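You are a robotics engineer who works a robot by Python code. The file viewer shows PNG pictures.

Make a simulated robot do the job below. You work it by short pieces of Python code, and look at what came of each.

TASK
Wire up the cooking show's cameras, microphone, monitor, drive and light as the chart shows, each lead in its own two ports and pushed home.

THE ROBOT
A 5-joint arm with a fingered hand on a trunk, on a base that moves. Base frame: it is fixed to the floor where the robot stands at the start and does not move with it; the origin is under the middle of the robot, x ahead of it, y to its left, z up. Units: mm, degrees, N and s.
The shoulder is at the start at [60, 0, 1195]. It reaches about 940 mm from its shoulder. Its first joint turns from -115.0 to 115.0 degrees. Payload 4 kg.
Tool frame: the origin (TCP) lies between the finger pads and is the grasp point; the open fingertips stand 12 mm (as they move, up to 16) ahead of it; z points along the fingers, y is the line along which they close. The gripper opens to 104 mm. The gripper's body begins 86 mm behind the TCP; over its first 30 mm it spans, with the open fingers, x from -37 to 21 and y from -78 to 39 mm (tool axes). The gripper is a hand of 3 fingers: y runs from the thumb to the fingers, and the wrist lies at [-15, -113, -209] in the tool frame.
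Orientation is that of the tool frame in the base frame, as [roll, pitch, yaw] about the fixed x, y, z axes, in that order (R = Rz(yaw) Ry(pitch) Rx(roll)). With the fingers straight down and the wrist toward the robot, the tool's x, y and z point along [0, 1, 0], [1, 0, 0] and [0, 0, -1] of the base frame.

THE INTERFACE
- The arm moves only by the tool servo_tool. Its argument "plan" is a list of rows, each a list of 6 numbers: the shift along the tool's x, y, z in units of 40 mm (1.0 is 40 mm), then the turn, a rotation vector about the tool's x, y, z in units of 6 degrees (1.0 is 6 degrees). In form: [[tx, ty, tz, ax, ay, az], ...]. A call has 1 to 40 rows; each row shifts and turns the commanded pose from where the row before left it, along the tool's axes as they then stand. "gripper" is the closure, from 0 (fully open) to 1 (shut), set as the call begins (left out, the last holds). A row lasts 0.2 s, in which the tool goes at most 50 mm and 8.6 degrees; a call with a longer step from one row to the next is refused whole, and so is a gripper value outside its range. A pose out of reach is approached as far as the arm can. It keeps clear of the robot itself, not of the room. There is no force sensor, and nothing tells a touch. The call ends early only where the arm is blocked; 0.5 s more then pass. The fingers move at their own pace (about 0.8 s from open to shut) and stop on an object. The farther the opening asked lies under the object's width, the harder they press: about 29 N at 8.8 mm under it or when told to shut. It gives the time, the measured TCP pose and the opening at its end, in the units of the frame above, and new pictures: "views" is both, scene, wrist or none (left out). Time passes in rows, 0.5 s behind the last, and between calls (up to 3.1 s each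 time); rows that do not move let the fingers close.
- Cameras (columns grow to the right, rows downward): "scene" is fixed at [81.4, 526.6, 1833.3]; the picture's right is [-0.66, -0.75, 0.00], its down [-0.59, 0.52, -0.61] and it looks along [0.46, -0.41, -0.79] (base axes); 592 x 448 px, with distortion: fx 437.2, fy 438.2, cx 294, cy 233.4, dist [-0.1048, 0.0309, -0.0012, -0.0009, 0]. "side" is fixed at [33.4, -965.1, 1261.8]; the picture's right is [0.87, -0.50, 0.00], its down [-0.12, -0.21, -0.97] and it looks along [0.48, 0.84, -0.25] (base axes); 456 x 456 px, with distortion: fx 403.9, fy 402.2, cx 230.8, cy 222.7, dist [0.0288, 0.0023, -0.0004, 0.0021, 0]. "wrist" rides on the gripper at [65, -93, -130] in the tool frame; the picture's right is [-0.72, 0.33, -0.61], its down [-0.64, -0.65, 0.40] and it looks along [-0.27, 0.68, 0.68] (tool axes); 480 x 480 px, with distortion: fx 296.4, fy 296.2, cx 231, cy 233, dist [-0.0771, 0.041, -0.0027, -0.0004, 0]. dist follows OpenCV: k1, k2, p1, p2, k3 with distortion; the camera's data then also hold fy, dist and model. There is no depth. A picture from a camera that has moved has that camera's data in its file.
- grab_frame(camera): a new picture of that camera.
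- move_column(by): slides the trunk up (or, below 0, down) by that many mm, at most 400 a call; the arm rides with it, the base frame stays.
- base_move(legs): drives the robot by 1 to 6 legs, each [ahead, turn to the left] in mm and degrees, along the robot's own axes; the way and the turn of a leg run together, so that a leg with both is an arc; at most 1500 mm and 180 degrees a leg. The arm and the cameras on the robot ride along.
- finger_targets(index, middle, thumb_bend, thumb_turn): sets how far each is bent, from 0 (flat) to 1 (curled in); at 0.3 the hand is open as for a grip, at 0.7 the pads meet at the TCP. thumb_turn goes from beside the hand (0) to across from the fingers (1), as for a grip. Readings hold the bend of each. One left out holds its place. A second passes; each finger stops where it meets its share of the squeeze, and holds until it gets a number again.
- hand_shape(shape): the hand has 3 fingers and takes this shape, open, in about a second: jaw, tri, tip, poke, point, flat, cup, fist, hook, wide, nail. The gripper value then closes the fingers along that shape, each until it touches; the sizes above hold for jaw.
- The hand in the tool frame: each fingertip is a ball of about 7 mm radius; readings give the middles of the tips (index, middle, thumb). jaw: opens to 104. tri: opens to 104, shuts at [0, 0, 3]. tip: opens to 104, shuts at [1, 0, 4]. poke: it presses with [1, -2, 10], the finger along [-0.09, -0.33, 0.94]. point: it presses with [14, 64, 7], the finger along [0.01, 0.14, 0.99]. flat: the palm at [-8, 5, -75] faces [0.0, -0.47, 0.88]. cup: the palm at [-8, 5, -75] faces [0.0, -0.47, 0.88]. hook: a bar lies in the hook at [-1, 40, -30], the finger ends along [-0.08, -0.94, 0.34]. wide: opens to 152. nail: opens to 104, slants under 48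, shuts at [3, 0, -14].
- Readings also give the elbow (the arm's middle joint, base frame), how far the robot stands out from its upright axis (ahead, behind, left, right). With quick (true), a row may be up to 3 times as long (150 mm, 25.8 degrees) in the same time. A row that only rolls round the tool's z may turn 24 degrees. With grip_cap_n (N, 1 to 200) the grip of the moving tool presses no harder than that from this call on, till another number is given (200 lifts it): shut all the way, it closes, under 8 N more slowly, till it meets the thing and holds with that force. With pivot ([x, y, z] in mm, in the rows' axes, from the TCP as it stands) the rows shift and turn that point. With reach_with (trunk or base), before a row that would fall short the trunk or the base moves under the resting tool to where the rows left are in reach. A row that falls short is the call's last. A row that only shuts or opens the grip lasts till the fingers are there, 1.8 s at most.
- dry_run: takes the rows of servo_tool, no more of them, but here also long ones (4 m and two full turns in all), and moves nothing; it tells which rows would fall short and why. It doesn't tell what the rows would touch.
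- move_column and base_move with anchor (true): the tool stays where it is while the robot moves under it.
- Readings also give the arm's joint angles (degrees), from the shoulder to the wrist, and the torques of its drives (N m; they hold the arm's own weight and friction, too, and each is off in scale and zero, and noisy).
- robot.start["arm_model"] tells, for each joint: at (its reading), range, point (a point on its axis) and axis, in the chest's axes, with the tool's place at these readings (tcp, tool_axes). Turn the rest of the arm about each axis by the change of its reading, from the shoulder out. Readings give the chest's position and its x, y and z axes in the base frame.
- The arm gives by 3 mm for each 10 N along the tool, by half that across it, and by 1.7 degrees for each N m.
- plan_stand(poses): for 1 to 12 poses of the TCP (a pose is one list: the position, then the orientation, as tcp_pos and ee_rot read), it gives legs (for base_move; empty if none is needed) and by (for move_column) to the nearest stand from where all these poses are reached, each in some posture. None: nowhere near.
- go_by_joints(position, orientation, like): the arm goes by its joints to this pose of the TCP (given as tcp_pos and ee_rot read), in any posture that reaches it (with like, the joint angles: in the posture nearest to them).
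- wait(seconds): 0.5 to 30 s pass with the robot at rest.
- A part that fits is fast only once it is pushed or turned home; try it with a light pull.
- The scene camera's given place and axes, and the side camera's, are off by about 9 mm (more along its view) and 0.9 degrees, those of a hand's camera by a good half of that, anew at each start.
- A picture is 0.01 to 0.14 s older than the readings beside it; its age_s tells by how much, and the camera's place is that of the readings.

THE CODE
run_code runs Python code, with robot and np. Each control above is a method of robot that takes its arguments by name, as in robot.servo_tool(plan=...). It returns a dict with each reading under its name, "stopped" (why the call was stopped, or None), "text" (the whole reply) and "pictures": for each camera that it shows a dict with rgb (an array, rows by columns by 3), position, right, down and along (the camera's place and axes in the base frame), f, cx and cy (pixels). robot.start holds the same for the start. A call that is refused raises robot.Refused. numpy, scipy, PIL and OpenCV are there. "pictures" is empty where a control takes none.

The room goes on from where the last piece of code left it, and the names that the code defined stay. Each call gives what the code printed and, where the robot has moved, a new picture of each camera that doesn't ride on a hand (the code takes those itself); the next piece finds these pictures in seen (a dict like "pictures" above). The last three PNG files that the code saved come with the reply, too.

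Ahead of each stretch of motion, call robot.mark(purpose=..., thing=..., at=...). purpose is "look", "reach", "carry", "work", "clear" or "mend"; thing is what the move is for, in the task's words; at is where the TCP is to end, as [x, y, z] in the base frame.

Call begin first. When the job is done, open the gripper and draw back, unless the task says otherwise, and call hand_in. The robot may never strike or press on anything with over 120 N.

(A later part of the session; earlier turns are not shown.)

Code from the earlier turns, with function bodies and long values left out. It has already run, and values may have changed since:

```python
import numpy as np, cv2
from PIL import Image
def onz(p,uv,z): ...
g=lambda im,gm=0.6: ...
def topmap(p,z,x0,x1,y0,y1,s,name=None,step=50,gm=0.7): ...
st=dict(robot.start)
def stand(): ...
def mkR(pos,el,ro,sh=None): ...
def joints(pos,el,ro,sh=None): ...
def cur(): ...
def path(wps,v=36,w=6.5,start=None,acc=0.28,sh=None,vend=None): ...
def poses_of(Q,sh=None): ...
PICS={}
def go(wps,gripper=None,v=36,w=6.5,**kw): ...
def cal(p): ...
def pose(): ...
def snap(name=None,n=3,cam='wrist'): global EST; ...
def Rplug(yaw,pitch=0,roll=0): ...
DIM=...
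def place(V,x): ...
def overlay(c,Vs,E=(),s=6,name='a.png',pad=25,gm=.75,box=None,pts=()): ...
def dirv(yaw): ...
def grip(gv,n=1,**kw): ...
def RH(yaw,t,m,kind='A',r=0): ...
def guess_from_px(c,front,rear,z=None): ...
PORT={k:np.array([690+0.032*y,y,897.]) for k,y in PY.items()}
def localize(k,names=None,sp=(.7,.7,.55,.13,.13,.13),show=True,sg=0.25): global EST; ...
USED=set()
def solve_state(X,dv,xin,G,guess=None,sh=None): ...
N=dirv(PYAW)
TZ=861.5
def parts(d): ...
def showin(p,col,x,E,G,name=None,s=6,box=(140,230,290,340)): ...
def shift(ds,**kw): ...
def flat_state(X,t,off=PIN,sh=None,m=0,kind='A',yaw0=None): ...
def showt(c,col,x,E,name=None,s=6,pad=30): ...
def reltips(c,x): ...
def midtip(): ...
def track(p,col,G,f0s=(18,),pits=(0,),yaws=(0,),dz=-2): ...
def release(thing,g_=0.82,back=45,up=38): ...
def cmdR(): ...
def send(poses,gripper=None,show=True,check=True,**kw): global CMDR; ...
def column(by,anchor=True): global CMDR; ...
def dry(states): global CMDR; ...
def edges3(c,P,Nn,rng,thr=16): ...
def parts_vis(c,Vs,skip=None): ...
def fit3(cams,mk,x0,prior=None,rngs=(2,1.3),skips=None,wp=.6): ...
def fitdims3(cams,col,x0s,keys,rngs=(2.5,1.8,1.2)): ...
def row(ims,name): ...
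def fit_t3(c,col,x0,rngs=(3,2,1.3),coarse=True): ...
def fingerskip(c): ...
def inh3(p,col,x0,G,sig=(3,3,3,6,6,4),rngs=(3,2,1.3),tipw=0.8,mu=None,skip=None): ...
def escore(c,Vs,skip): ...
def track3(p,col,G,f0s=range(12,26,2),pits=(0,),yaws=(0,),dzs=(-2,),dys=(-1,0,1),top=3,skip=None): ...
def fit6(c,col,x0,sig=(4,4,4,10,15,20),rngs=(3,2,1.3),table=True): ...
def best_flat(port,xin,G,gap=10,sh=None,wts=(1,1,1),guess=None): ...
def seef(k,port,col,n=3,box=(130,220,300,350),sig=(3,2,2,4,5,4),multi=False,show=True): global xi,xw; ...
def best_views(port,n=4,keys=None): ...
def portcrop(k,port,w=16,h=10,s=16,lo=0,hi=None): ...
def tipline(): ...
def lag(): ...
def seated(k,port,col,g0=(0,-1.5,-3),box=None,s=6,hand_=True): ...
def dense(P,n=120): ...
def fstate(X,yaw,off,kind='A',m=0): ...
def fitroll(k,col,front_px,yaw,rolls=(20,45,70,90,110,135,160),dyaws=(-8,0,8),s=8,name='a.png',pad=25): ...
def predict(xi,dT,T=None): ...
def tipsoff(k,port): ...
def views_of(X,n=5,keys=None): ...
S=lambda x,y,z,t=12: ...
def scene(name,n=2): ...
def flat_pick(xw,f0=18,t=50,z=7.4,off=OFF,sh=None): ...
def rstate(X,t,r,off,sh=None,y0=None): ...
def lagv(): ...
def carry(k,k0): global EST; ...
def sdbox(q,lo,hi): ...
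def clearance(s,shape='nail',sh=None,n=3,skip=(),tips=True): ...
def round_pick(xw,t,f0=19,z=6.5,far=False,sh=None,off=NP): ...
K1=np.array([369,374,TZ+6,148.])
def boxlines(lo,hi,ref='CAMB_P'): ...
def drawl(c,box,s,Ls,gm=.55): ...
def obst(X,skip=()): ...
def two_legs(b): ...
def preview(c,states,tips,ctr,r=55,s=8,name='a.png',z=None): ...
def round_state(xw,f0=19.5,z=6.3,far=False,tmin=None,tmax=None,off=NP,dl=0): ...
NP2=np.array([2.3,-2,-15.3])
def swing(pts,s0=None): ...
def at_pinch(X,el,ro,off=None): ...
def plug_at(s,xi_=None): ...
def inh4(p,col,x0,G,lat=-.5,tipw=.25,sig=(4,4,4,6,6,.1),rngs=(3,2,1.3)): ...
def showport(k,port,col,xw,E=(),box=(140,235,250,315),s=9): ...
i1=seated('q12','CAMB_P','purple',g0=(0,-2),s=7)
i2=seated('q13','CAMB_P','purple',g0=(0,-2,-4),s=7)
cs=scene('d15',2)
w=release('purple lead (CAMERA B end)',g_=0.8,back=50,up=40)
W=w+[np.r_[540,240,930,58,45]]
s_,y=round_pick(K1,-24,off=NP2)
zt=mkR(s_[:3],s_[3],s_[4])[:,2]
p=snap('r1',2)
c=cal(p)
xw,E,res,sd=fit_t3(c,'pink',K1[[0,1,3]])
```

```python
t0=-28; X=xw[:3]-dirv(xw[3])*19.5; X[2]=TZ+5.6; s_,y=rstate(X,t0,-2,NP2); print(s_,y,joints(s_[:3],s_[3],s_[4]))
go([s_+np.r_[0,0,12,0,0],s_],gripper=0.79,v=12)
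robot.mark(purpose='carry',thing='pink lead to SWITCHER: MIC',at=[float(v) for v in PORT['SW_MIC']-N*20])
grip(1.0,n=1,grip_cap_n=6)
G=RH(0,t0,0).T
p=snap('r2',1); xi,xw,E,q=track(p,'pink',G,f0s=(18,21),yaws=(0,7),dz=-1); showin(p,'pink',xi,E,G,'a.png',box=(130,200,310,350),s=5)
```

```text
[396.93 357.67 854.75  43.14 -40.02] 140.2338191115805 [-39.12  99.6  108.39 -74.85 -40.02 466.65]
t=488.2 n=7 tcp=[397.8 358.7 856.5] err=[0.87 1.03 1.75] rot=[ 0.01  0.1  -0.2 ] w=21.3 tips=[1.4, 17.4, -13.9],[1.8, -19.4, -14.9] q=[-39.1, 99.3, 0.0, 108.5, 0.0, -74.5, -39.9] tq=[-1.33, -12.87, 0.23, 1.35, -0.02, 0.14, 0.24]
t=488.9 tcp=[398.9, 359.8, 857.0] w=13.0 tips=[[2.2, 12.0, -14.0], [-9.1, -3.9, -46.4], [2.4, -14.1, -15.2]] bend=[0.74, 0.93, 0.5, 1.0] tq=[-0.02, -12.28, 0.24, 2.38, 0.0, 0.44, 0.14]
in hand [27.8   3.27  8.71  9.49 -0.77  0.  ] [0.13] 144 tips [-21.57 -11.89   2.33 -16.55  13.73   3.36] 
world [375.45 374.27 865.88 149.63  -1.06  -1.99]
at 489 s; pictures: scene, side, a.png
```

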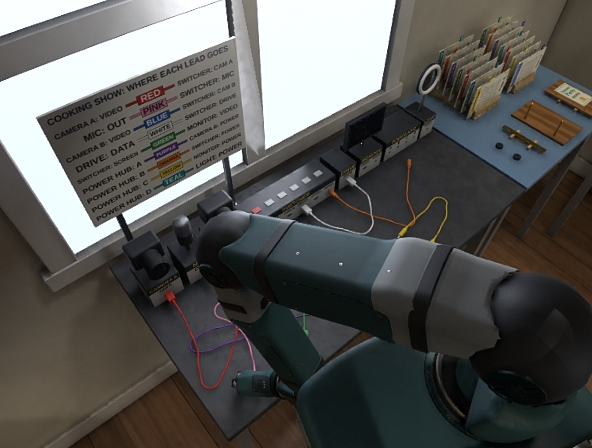

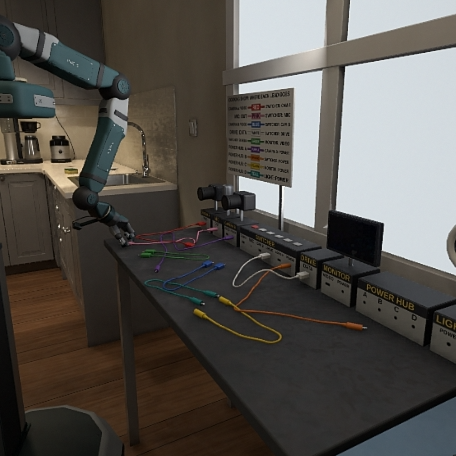

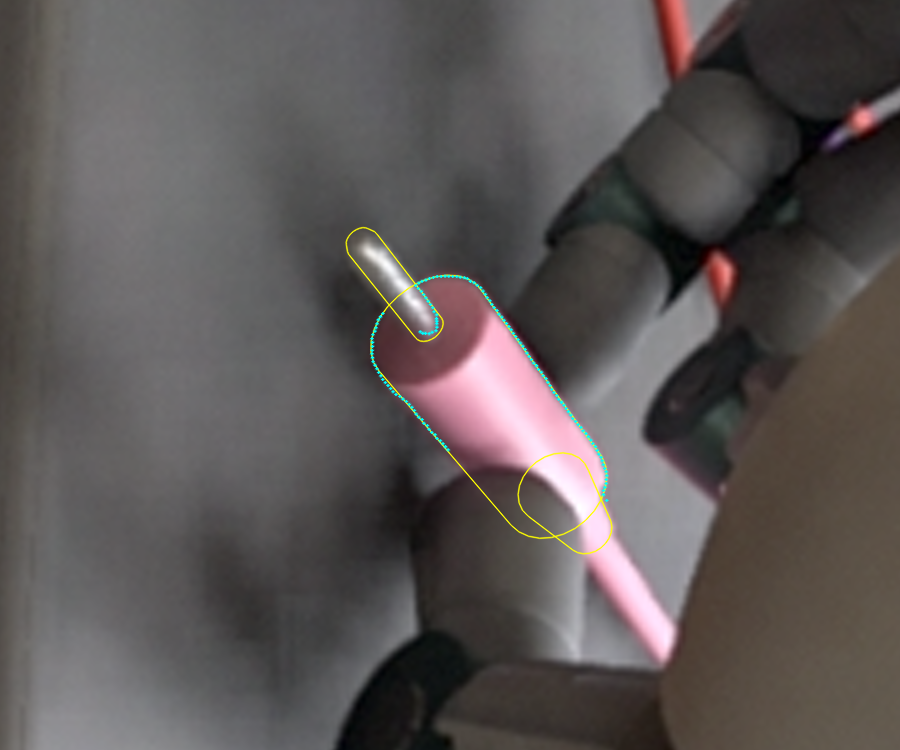

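```python
grip(1.0,n=1,grip_cap_n=6)
off=midtip(); P,R=pose(); X0=P+R@off; s0=cur()
Xp=np.array([616,72,TZ+6.3]); sL,yL=flat_state(Xp,30,off=off); dL=dirv(yL); print(yL)
W=[s0+np.r_[1,0,13,0,0],at_pinch(X0+[18,-25,40],48,-25),at_pinch([460,235,TZ+52],53,5),at_pinch([535,110,TZ+48],48,32),sL+np.r_[-dL*20+[0,0,24],0,0]]
W2=[sL+np.r_[-dL*10+[0,0,9],0,0],sL+np.r_[-dL*3+[0,0,1.5],0,0],sL+np.r_[0,0,-1.2,0,0]]
Q=path(W,w=8,v=34); Qall=np.vstack([Q,path(W2,v=7,start=Q[-1])]); print(len(Qall),min(clearance(q_,n=1,tips=False)[0] for q_ in Qall))
send(poses_of(Qall),gripper=1.0,grip_cap_n=5.5)
G=RH(0,30,0).T
p=snap('r3',1); localize('r3'); xi,xw,E,q=track(p,'pink',G,f0s=(17,21),pits=(0,12,25),yaws=(-3,7),dz=0); showin(p,'pink',xi,E,G,'a.png',box=(120,200,310,350),s=5)
```

```text
t=489.6 tcp=[399.3, 358.6, 856.1] w=9.4 tips=[[3.7, 10.1, -14.1], [-9.0, -5.0, -50.7], [3.2, -12.9, -16.5]] bend=[0.75, 0.95, 0.5, 1.0] tq=[-0.7, -11.95, 0.12, 3.44, 0.0, 0.59, 0.17]
34.65641192783414
29 (-1, 'midPIP', 'table')
t=495.7 n=29 tcp=[617.9  73.8 854.2] err=[-2.73  0.3   2.58] rot=[-0.01 -0.13 -0.01] w=0.0 tips=[3.5, 2.9, -14.5],[2.1, -7.0, -16.0] q=[2.1, 99.9, 0.0, 71.6, 0.0, -37.9, 43.7] tq=[-1.59, -16.9, 0.12, -2.19, 0.02, 0.11, 0.02]
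loc r3 [ 0.58 -0.99 -0.2  -0.03  0.03 -0.04] ['SW_A', 'SW_MIC', 'SW_B', 'SW_SCREEN', 'MON_V', 'MON_P'] max px 0.17
Traceback (most recent call last):
  File "code239", line 9, in <module>
    p=snap('r3',1); localize('r3'); xi,xw,E,q=track(p,'pink',G,f0s=(17,21),pits=(0,12,25),yaws=(-3,7),dz=0); showin(p,'pink',xi,E,G,'a.png',box=(120,200,310,350),s=5)
                                              ~~~~~^^^^^^^^^^^^^^^^^^^^^^^^^^^^^^^^^^^^^^^^^^^^^^^^^^^^^^^^
  File "code112", line 19, in track
    xi,sd,E,res,q=best[1]; c=cal(p); xw=to_world(xi,c['P'],c['R'],G)
                  ~~~~^^^
TypeError: 'NoneType' object is not subscriptable
at 496 s; pictures: scene, side
```

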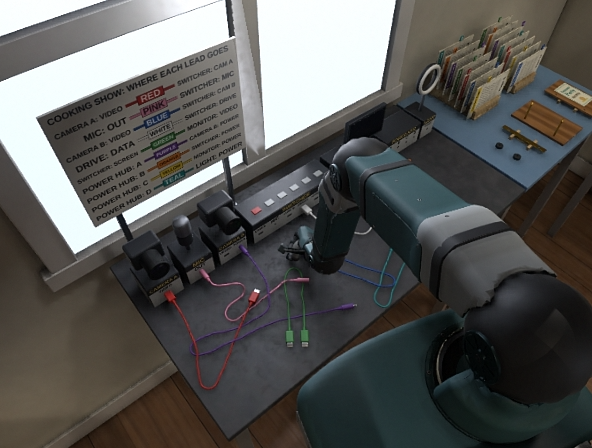

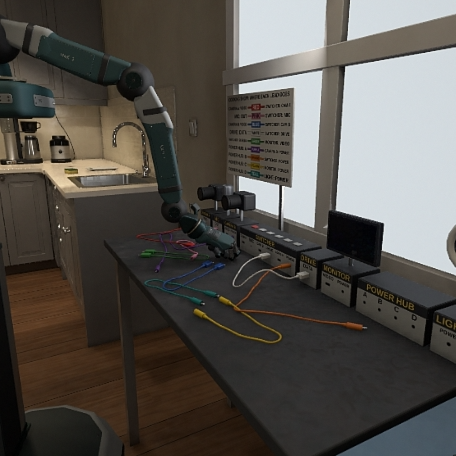

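```python
cs=scene('d16',3); topmap(cs,TZ+5,340,700,-30,490,3.4,'a.png')
Image.fromarray(cv2.resize(g(seen['side']['rgb'][215:290,110:260].astype(float),.6),None,fx=10,fy=10,interpolation=cv2.INTER_CUBIC)).save('b.png')
```

```text
at 496 s; pictures: a.png, b.png
```

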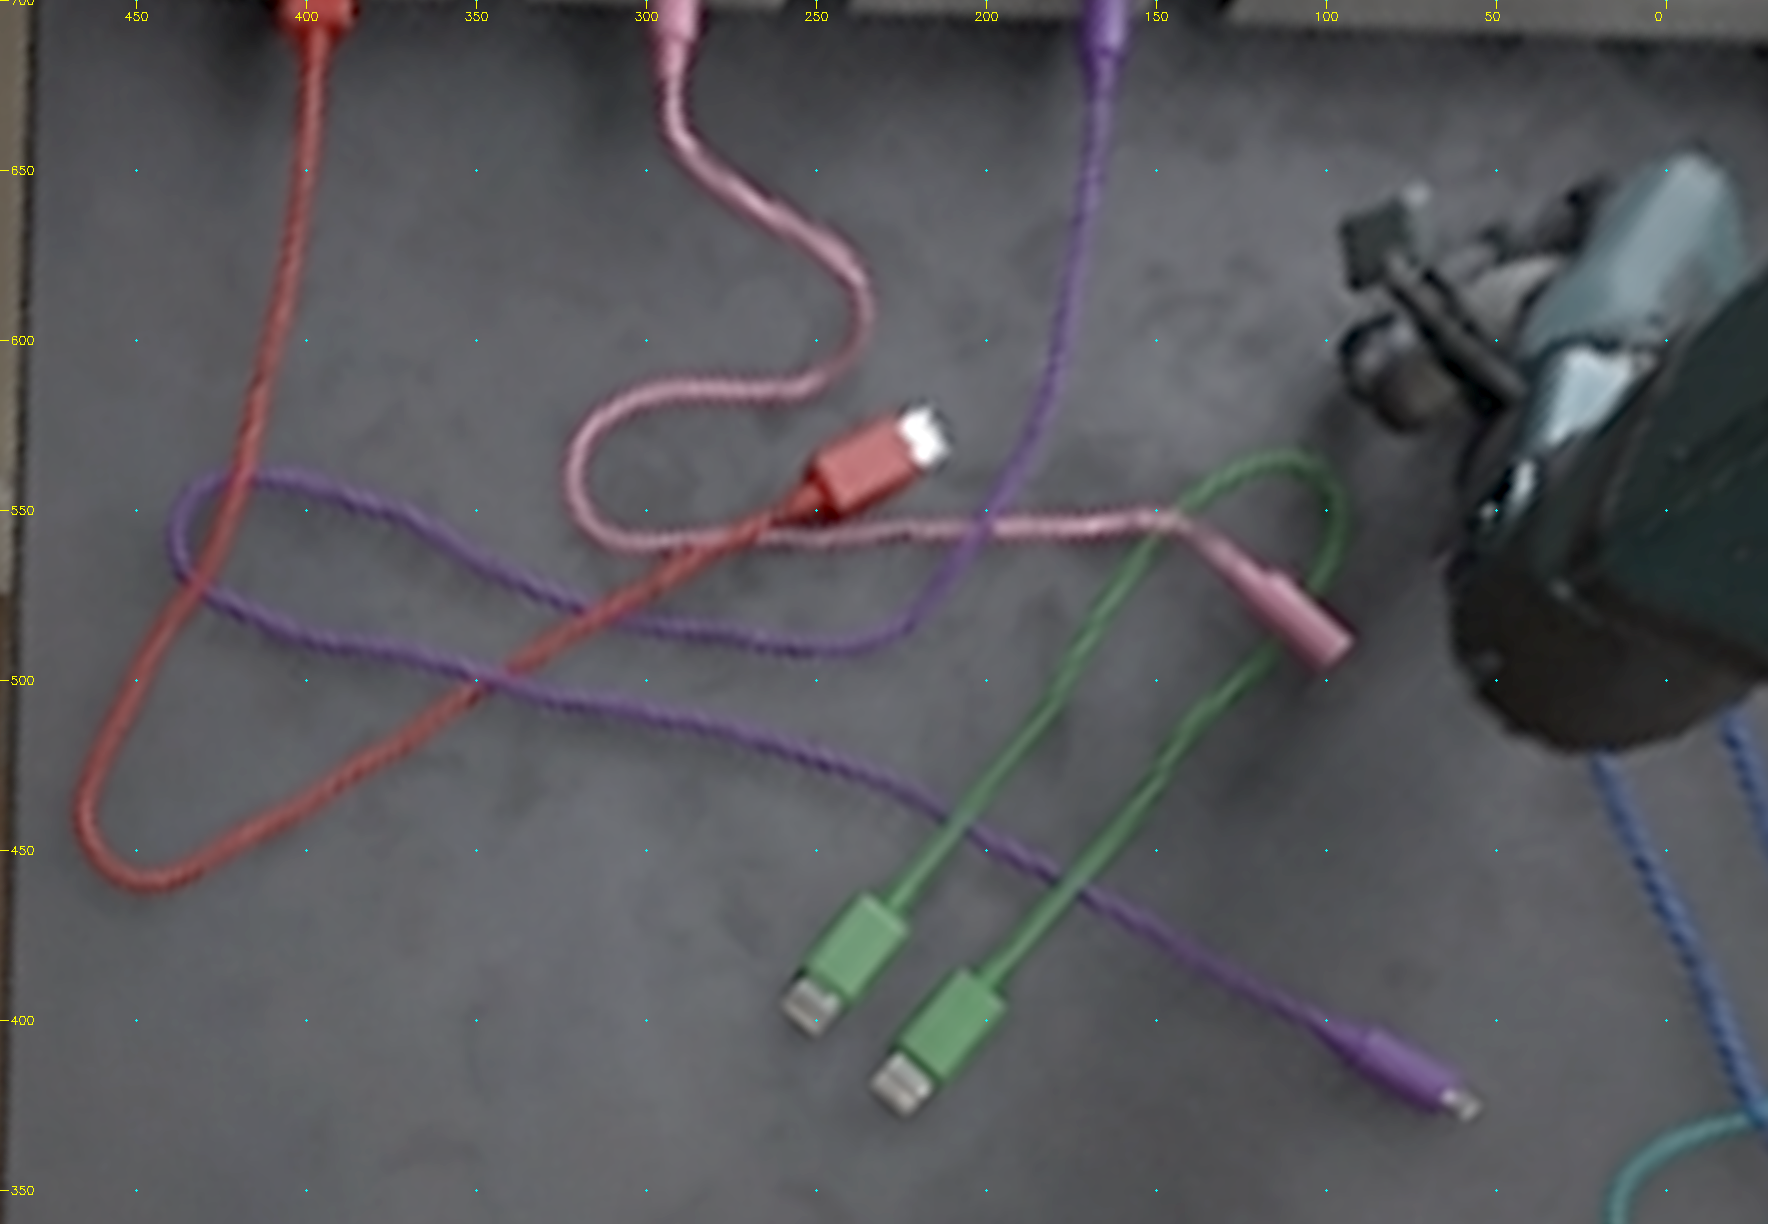

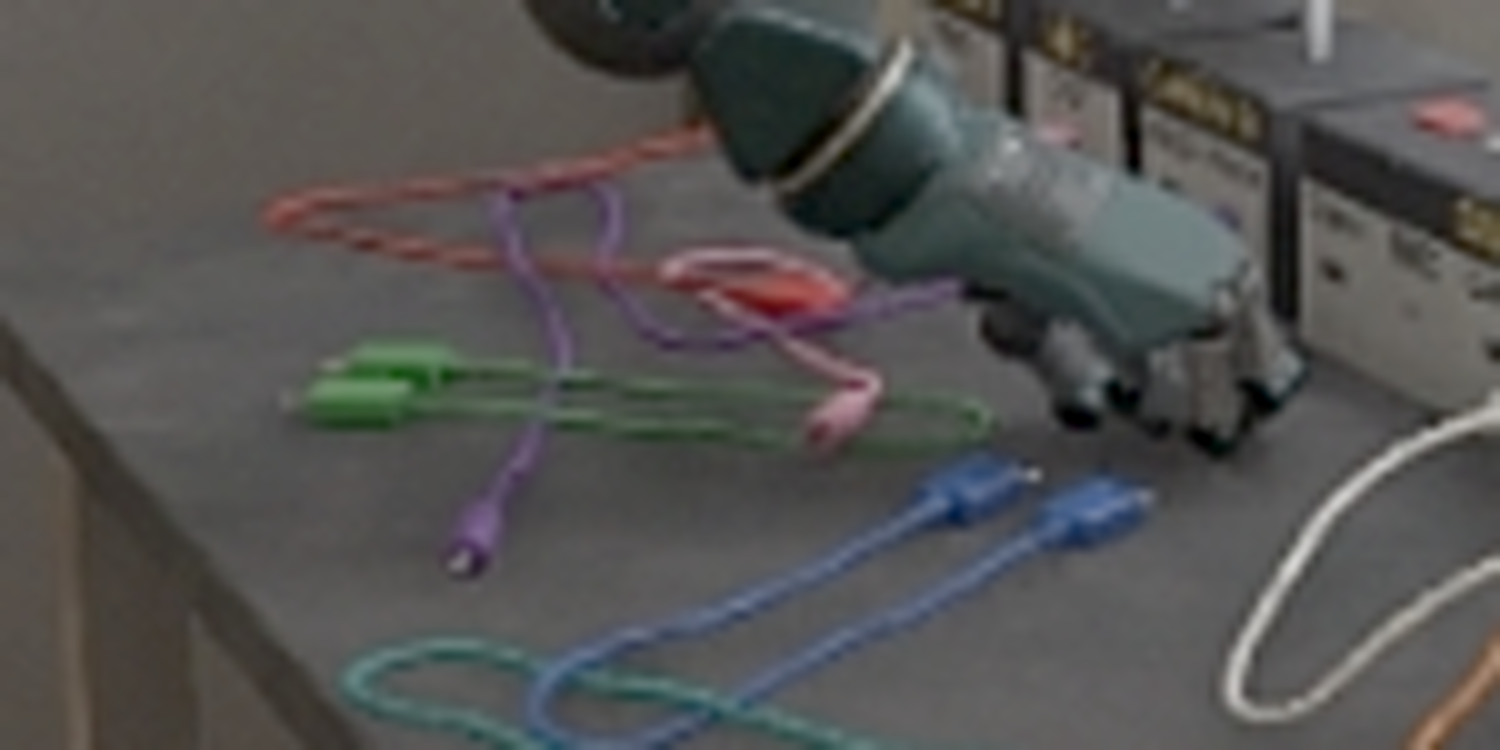

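```python
K2=np.array([508,97,TZ+8,-128.])
robot.mark(purpose='mend',thing='pink lead: pick the plug up again',at=[520.,112.,860.])
sh=stand().copy(); sh[2]=1240
s_,y=round_pick(K2,-8,far=True,z=12,off=NP2,sh=sh); print(s_,y,joints(s_[:3],s_[3],s_[4],sh))
s0=cur(); W=[s0+np.r_[-6,0,22,0,0],np.r_[570,90,1000,75,90],np.r_[s_[:2],s_[2]+32+227,s_[3],s_[4]]]
print(joints(W[-1][:3],W[-1][3],W[-1][4]))
go(W,gripper=0.74,w=8.2,v=45)
column(1240-stand()[2],anchor=False)
p=snap('r4',2); localize('r4'); c=cal(p); Image.fromarray(g(p['rgb'][150:450,60:360].astype(float),.8)).resize((1050,1050),Image.LANCZOS).save('a.png')
```

```text
[518.17 116.57 858.67 127.73 166.84] -96.05802020409979 [ -3.29  70.08  71.04  76.6  166.84 608.24]
[ -3.29  65.72  73.77  78.23 166.84 599.91]
t=500.6 n=22 tcp=[ 518.   116.2 1113.6] err=[-0.17 -0.37 -4.07] rot=[-0.1   0.01  0.06] w=26.9 tips=[1.9, 20.9, -13.5],[2.0, -21.0, -14.9] q=[-3.4, 66.1, 0.0, 73.7, 0.0, 77.9, 166.9] tq=[-0.43, -21.42, 0.07, -5.22, 0.0, 0.87, 0.15]
column 504.2 [  69.95  256.27 1241.19  -19.81] tcp [519.2, 117.3, 887.7]
at 504 s; pictures: scene, side, a.png
```

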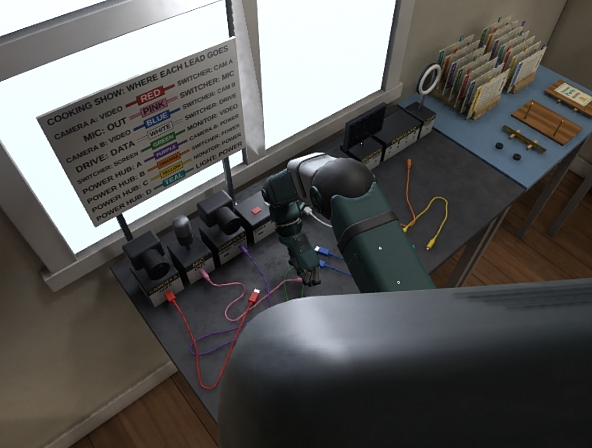

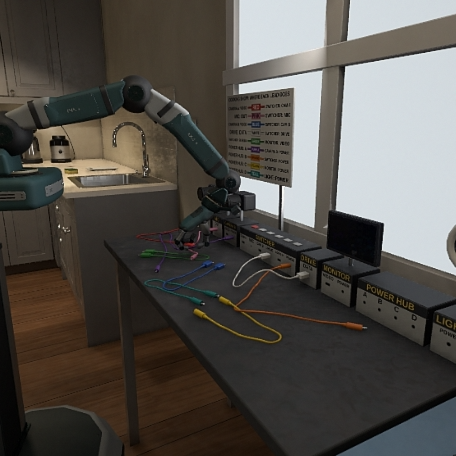

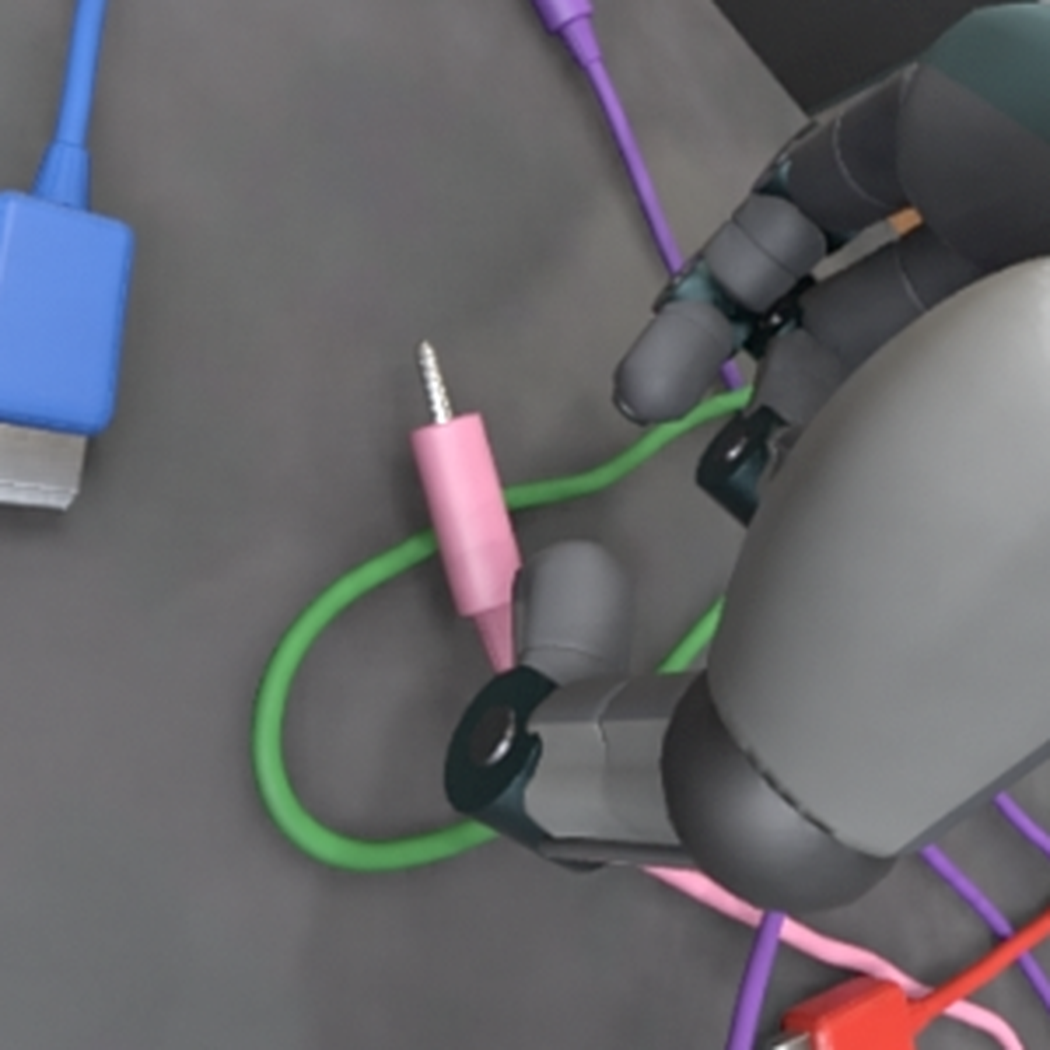

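```python
import inspect, types
names=[k for k,v in globals().items() if isinstance(v,types.FunctionType)]
print(names)
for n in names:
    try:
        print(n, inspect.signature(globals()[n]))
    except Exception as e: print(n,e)
print(list(PICS.keys())[-20:])
print(st() if callable(st) else st)
```

```text
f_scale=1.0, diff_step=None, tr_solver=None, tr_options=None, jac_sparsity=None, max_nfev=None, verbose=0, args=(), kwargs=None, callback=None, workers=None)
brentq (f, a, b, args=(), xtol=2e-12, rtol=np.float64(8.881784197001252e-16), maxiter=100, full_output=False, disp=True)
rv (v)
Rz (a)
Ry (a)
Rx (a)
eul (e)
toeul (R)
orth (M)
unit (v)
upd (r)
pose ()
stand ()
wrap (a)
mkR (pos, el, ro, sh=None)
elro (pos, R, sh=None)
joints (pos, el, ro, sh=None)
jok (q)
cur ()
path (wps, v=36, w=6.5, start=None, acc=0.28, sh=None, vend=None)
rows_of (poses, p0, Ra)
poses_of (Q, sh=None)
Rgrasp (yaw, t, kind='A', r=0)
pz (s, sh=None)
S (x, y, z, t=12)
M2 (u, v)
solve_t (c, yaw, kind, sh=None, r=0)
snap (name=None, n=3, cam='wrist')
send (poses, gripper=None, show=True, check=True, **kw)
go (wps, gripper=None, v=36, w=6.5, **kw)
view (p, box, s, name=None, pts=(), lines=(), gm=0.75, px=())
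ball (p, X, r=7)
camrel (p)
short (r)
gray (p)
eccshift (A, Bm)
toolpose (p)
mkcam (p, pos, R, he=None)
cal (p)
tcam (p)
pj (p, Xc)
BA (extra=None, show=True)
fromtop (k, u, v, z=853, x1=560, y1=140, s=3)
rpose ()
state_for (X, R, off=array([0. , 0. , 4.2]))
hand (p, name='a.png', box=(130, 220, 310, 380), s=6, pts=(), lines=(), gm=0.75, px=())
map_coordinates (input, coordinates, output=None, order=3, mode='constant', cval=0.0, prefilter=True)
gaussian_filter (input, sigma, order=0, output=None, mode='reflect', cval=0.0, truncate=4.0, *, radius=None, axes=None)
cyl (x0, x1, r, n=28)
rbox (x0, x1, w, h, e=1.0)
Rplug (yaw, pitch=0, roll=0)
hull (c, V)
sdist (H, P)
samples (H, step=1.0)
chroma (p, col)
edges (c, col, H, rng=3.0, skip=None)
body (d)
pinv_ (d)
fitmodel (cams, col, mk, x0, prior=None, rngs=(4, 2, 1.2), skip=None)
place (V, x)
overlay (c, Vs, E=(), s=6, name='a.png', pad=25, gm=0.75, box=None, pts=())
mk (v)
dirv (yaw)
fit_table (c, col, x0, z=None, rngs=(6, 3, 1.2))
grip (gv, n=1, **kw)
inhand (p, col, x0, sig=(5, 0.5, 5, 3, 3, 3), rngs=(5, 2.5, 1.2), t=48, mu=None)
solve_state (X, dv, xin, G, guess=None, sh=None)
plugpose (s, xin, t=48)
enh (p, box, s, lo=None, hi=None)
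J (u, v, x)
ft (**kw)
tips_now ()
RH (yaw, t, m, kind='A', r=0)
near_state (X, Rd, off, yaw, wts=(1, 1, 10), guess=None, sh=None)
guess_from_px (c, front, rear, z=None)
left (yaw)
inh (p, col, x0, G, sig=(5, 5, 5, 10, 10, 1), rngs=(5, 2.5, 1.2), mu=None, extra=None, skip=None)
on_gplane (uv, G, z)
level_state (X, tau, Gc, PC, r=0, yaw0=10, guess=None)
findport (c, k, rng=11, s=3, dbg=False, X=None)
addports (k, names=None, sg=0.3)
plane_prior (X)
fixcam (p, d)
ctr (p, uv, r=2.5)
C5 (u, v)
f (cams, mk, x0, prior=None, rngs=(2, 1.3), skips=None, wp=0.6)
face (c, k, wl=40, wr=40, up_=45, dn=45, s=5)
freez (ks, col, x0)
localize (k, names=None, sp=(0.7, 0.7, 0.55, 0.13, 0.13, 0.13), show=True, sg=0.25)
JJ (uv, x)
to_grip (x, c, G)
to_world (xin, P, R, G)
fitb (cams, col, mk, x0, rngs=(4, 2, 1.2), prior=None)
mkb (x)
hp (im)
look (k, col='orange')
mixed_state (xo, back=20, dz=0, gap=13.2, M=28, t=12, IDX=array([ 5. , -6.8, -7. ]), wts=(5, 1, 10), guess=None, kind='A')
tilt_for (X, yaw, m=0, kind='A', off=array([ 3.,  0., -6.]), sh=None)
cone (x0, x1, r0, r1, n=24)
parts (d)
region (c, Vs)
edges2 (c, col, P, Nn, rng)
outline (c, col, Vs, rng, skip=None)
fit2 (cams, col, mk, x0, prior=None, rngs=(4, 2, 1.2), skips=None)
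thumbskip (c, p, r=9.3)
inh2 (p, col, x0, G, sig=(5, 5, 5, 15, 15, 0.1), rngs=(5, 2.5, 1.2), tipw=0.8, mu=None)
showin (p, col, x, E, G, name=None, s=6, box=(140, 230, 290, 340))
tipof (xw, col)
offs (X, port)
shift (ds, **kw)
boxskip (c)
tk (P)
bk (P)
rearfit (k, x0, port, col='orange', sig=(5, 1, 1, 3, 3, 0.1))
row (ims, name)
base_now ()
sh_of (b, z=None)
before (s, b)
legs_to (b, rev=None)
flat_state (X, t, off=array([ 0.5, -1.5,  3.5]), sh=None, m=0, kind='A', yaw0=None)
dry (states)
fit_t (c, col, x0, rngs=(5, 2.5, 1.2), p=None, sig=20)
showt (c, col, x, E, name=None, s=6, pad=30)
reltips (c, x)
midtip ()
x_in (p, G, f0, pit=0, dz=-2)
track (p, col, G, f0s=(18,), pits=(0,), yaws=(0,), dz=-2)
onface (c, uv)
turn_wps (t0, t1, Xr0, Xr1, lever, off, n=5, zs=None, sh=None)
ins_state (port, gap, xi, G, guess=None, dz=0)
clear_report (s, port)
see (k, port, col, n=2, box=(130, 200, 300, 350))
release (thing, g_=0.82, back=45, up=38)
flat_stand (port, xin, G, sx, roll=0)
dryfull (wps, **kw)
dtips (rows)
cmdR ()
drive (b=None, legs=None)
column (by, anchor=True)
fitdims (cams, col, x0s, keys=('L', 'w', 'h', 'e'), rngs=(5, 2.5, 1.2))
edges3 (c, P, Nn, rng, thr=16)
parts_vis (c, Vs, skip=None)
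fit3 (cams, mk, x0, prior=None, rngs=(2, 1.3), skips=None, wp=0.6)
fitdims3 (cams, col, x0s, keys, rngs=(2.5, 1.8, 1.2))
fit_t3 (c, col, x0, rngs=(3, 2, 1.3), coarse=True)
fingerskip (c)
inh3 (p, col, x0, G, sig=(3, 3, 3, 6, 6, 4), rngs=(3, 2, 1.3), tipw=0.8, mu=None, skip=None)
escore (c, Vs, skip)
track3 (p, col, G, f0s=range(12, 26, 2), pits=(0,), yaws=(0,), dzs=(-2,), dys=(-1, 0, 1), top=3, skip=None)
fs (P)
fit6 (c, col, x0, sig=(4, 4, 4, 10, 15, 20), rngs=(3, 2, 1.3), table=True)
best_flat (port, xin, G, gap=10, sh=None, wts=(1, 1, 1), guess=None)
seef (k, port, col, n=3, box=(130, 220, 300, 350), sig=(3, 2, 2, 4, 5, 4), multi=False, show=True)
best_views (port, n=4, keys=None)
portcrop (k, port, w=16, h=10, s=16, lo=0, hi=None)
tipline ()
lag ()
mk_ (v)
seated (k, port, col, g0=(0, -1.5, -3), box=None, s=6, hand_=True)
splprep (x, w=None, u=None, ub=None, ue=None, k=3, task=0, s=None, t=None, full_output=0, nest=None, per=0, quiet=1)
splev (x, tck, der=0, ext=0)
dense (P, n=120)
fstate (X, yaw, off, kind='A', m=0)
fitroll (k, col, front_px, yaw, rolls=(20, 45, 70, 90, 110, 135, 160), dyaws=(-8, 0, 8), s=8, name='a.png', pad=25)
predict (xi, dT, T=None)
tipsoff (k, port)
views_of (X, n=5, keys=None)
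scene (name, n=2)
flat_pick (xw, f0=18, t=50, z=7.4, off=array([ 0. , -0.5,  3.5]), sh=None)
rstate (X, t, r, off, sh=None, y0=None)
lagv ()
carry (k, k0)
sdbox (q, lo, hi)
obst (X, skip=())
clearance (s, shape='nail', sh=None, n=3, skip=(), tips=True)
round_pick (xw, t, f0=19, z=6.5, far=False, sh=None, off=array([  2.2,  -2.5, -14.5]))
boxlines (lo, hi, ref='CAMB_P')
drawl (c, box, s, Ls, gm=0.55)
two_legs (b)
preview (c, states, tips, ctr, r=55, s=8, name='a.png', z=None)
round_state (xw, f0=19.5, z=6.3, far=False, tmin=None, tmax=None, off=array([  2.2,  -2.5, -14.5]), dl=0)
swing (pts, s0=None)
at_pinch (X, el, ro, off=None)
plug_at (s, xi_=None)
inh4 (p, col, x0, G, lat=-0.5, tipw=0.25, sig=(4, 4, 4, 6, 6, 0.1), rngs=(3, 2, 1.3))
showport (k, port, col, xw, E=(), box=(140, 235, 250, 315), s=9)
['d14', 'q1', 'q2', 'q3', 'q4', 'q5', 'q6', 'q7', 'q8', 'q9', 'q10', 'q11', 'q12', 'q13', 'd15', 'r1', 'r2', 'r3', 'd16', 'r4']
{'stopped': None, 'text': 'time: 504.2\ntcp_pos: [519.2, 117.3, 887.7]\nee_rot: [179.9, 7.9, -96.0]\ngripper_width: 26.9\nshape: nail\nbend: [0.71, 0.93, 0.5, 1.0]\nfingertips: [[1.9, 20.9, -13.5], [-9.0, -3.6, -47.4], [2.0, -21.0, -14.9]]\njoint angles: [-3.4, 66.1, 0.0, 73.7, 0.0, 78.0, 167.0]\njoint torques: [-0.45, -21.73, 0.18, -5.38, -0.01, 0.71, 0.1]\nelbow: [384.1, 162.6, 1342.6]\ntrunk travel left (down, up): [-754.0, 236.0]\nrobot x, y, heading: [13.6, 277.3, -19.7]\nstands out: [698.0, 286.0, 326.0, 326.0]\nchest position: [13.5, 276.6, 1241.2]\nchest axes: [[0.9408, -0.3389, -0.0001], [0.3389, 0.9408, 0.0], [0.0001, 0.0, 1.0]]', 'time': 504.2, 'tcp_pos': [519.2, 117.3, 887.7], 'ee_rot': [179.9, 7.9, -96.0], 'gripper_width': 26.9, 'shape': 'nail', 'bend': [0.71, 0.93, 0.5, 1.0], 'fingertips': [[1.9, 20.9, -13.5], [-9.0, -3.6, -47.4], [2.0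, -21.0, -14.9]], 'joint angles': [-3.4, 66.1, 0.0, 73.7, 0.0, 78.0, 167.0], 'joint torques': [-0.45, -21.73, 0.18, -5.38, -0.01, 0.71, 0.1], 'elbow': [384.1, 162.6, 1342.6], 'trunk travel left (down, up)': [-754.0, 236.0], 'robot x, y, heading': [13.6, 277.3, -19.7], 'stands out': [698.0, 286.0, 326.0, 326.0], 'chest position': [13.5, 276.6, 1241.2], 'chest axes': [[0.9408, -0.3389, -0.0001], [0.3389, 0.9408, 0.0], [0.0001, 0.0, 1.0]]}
at 504 s; pictures: none, as the robot has not moved
```

```python
import dis
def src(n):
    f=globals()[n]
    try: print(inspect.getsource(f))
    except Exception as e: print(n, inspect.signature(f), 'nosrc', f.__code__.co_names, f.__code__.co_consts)
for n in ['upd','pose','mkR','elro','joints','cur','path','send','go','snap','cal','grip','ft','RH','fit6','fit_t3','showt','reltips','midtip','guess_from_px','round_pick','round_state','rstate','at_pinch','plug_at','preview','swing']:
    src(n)
```

```text
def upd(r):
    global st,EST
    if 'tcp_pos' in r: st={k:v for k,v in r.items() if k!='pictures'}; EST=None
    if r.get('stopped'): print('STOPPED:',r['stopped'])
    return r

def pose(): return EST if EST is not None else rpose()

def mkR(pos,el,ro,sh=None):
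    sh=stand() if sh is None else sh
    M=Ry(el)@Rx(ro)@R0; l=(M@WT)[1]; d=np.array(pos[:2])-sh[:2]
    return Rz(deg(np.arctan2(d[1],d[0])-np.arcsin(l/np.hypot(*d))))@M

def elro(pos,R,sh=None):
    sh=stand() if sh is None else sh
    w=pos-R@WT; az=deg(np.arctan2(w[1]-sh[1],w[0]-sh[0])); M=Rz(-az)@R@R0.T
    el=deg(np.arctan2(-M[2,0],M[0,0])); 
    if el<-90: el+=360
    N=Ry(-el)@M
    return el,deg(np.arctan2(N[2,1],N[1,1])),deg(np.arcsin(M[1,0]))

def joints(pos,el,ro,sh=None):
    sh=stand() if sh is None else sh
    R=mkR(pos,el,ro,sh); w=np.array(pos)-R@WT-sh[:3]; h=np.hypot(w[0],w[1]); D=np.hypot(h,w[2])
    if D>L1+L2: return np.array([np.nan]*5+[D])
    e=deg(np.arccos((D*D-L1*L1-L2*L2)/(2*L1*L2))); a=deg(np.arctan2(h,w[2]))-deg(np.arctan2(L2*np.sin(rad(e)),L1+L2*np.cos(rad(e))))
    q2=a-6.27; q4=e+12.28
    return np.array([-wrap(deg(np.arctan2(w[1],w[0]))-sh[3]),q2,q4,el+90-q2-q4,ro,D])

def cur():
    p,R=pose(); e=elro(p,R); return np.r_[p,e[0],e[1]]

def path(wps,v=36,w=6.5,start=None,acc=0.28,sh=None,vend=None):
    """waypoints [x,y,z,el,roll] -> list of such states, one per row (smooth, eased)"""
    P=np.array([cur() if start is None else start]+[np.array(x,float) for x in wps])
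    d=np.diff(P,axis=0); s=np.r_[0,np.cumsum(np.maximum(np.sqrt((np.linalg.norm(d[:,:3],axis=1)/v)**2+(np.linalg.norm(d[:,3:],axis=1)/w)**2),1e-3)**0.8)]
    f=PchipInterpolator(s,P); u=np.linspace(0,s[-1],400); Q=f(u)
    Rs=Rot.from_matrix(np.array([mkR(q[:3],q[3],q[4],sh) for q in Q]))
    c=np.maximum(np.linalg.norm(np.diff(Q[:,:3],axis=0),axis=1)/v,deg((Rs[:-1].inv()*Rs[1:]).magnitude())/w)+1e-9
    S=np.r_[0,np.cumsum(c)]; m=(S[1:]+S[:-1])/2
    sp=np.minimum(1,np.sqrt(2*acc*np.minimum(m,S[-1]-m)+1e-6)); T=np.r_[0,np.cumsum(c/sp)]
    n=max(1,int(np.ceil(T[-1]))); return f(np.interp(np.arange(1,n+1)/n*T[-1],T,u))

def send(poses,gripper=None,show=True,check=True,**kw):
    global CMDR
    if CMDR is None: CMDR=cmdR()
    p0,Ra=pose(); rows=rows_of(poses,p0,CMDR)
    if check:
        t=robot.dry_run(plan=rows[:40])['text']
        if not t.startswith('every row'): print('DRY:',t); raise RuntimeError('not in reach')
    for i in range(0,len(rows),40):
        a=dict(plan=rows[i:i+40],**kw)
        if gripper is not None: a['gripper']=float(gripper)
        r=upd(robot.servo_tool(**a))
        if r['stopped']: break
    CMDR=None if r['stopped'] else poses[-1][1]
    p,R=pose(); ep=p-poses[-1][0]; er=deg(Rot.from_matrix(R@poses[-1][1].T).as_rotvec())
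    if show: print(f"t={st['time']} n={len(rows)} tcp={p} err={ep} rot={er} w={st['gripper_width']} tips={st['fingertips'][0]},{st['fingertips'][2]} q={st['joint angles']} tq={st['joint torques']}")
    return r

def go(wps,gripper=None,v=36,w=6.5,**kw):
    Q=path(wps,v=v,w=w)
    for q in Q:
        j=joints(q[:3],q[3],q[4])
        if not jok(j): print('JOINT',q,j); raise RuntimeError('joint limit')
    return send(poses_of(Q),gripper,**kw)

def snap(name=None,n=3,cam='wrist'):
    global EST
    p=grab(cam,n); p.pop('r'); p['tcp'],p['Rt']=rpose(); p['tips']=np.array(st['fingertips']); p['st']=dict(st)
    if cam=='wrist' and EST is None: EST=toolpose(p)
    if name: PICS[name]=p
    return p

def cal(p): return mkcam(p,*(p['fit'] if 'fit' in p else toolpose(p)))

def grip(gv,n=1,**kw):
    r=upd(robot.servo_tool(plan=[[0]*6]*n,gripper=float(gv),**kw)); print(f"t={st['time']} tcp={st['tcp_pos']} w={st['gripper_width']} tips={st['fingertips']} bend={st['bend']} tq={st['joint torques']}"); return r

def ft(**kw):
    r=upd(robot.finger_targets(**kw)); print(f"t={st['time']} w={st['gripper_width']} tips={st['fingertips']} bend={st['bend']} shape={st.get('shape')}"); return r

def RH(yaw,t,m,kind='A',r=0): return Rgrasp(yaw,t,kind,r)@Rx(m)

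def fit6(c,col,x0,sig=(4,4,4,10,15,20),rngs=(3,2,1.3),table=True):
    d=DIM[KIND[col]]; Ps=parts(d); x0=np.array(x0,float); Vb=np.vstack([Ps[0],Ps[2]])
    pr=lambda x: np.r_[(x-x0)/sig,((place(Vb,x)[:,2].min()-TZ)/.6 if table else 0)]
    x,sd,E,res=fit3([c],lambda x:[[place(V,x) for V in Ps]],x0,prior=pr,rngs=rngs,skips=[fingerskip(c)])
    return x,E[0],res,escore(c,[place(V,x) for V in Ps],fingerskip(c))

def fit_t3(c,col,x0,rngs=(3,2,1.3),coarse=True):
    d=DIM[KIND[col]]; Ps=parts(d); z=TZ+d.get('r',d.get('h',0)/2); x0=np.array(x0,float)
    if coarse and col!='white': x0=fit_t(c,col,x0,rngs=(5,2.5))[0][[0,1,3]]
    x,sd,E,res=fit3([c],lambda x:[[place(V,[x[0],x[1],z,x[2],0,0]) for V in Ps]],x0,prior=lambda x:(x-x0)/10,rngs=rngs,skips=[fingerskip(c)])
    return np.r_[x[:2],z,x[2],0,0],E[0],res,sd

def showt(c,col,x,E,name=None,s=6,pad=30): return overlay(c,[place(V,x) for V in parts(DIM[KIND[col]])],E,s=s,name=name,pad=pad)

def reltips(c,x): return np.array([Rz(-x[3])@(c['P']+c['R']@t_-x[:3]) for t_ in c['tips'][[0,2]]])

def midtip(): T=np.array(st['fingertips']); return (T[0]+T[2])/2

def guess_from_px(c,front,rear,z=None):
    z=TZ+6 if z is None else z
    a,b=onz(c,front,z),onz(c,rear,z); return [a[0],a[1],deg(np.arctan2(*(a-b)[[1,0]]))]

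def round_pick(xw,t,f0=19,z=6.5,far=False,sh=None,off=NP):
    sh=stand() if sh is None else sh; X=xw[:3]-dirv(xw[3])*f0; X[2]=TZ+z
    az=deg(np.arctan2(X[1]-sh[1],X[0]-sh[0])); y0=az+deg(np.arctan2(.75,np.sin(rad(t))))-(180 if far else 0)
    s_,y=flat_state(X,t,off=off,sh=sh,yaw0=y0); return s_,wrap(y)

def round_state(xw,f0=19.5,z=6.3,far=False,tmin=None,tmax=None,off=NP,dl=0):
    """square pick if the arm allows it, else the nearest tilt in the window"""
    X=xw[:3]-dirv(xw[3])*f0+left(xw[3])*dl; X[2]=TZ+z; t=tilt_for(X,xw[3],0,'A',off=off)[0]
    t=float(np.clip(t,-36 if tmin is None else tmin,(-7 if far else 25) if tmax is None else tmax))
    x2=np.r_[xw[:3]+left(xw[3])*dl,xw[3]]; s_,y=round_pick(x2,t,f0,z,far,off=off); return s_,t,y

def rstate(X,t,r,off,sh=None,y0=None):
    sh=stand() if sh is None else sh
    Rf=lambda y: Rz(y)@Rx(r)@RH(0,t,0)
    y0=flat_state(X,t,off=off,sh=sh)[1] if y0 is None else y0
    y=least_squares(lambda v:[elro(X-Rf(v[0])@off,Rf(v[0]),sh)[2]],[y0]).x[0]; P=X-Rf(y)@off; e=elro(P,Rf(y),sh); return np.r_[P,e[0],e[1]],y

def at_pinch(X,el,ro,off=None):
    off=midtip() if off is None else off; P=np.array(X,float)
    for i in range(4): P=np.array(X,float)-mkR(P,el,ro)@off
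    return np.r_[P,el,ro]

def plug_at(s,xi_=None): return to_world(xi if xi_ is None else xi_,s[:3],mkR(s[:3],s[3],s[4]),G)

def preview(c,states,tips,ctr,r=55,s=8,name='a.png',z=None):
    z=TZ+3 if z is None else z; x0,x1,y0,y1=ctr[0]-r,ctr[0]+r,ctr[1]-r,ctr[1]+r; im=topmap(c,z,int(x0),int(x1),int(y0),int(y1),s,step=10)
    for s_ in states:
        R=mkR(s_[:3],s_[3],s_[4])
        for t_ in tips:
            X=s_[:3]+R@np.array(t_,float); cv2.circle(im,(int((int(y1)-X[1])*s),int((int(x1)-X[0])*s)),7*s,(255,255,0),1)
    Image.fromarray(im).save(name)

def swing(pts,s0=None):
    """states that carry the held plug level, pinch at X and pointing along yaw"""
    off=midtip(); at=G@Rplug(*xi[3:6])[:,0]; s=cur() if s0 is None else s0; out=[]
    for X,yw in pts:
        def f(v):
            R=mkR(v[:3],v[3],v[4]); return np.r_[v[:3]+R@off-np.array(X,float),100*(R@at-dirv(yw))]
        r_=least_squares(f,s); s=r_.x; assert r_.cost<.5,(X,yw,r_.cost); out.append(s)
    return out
at 504 s; pictures: none, as the robot has not moved
```

```python
c=cal(PICS['r4'])
g0=guess_from_px(c,(188,272),(200,322),z=TZ+10); print(g0)
best=[]
for dz in (0,3,6):
  for pit in (0,8):
    x0=[g0[0],g0[1],TZ+6+dz,g0[2],pit,0]
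    gg=guess_from_px(c,(188,272),(200,322),z=TZ+6+dz); x0[:2]=gg[:2]
    x,E,res,sc=fit6(c,'pink',x0,table=False,sig=(6,6,6,10,15,0.1)); print(dz,pit,x,res,sc); best.append((sc,x,E))
best.sort(key=lambda a:-a[0]); xw=best[0][1]
showt(c,'pink',xw,best[0][2],name='a.png',s=6,pad=45)
Image.fromarray(PICS['r4']['rgb'].astype(np.uint8)).resize((960,960),Image.LANCZOS).save('b.png')
```

```text
[np.float64(509.26213502094754), np.float64(100.30959410415798), np.float64(-137.88758856985012)]
0 0 [ 504.12  103.48  863.83 -137.09   -1.61   -0.  ] [0.07] 63.87051261561165
0 8 [ 504.29  103.37  864.05 -137.15   -1.71   -0.  ] [0.09] 63.64427780286495
3 0 [ 504.25  103.41  864.   -137.23   -1.78   -0.  ] [0.09] 63.667711037916035
3 8 [ 504.33  103.29  864.17 -136.87   -1.36   -0.  ] [0.09] 63.79676478661845
6 0 [ 504.21  103.35  864.02 -136.76   -1.22   -0.  ] [0.08] 63.88620664059343
6 8 [ 504.31  103.31  864.13 -136.98   -1.49   -0.  ] [0.08] 63.649049803025484
at 504 s; pictures: a.png, b.png
```

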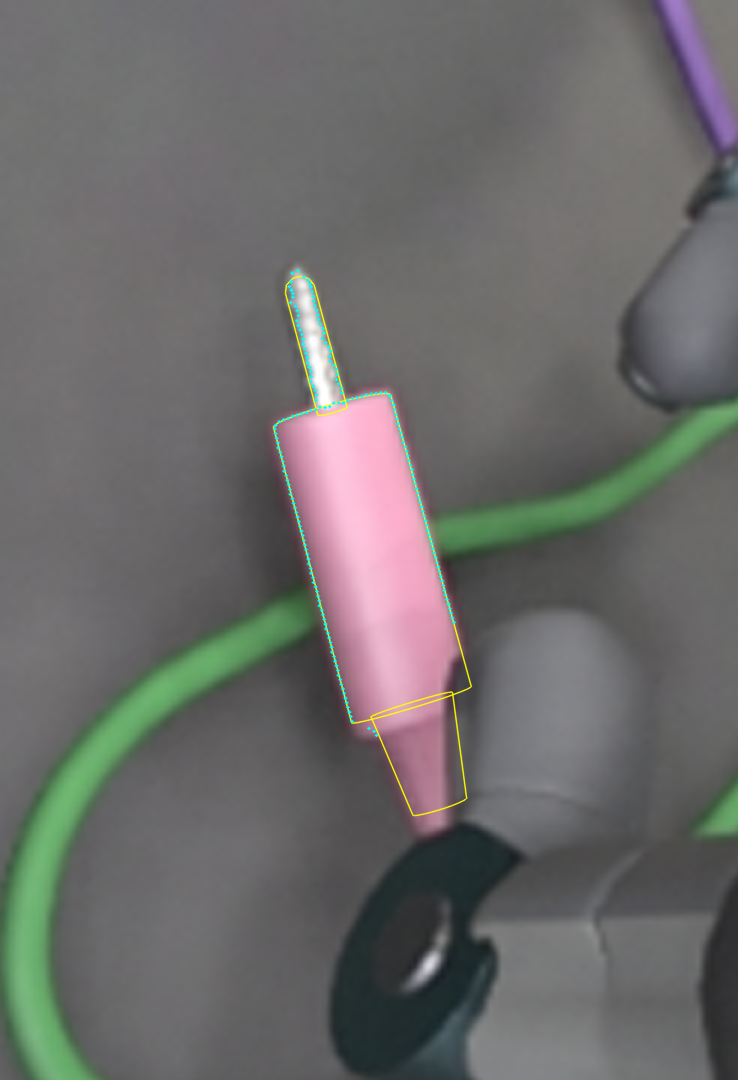

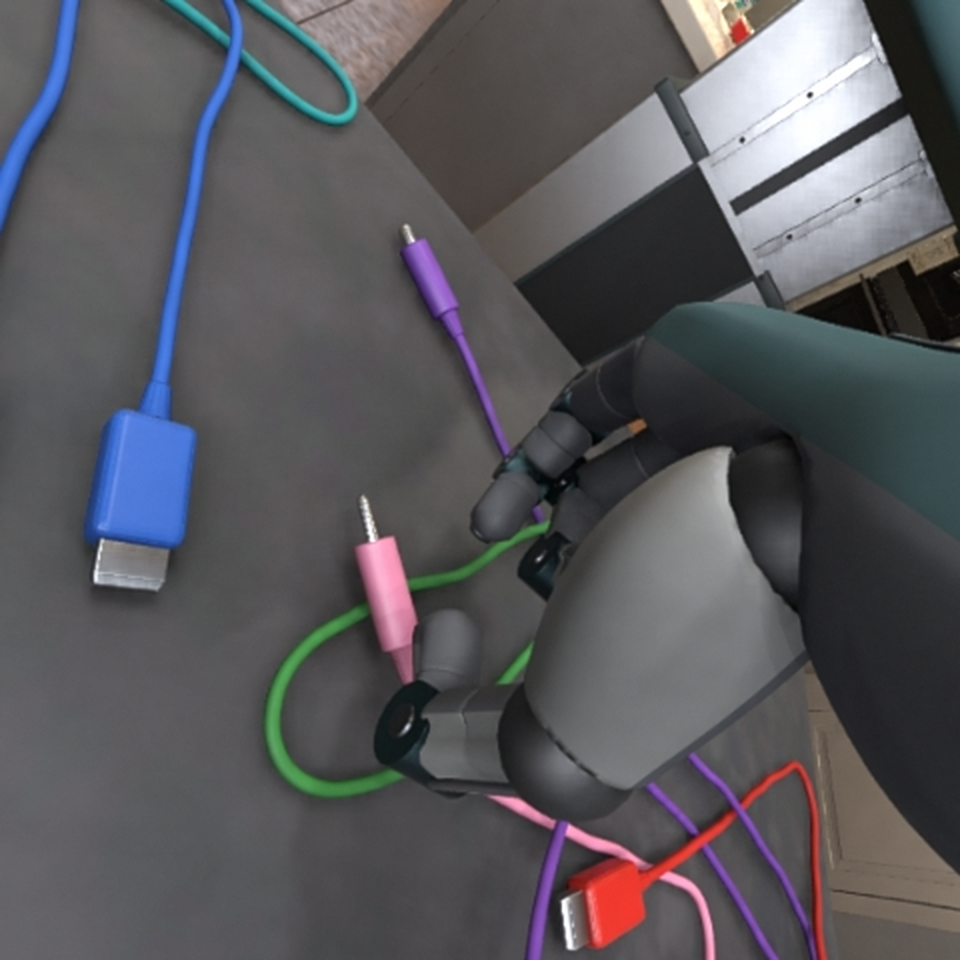

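```python
c=cal(PICS['r4']); d=DIM['jack']
for zc in (6,8,10):
  for p0 in (-10,0,10):
    def mk2(v):
        x=np.r_[np.r_[v[0],v[1],TZ+zc]+Rplug(v[2],v[3])[:,0]*13,v[2],v[3],0]
        dd=dict(d); dd['r']=v[4]
        return [[place(V,x) for V in parts(dd)]]
    m=onz(c,(193,292),TZ+zc)
    x,sd,E,res=fit3([c],mk2,[m[0],m[1],-136,p0,5.85],prior=lambda v:np.r_[(v[4]-5.85)/.5],rngs=(4,3,2,1.3),skips=[fingerskip(c)])
    print(zc,p0,x,res,len(E[0]))
im=overlay(c,mk2(x)[0],E[0],s=6,name='a.png',pad=30)
Image.fromarray(topmap(c,TZ+3,440,600,40,200,6,step=10)).save('b.png')
print(c['P']+np.array(c['tips'])@c['R'].T)
```

```text
6 -10 [ 515.86  110.62 -137.25   -1.92    5.86] [0.1] 204
6 0 [ 515.86  110.62 -137.27   -1.91    5.86] [0.11] 204
6 10 [ 515.86  110.62 -137.26   -1.91    5.86] [0.11] 204
8 -10 [ 517.19  109.56 -137.2    -1.86    5.77] [0.1] 205
8 0 [ 517.19  109.57 -137.23   -1.89    5.77] [0.1] 205
8 10 [ 517.19  109.57 -137.24   -1.91    5.77] [0.1] 205
10 -10 [ 518.5   108.5  -137.48   -2.25    5.68] [0.11] 208
10 0 [ 518.5   108.5  -137.53   -2.3     5.68] [0.11] 208
10 10 [ 518.49  108.49 -137.14   -1.88    5.68] [0.1] 206
[[497.88 115.5  901.09]
 [522.95 119.03 936.12]
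 [539.53 110.83 902.38]]
at 504 s; pictures: a.png, b.png
```

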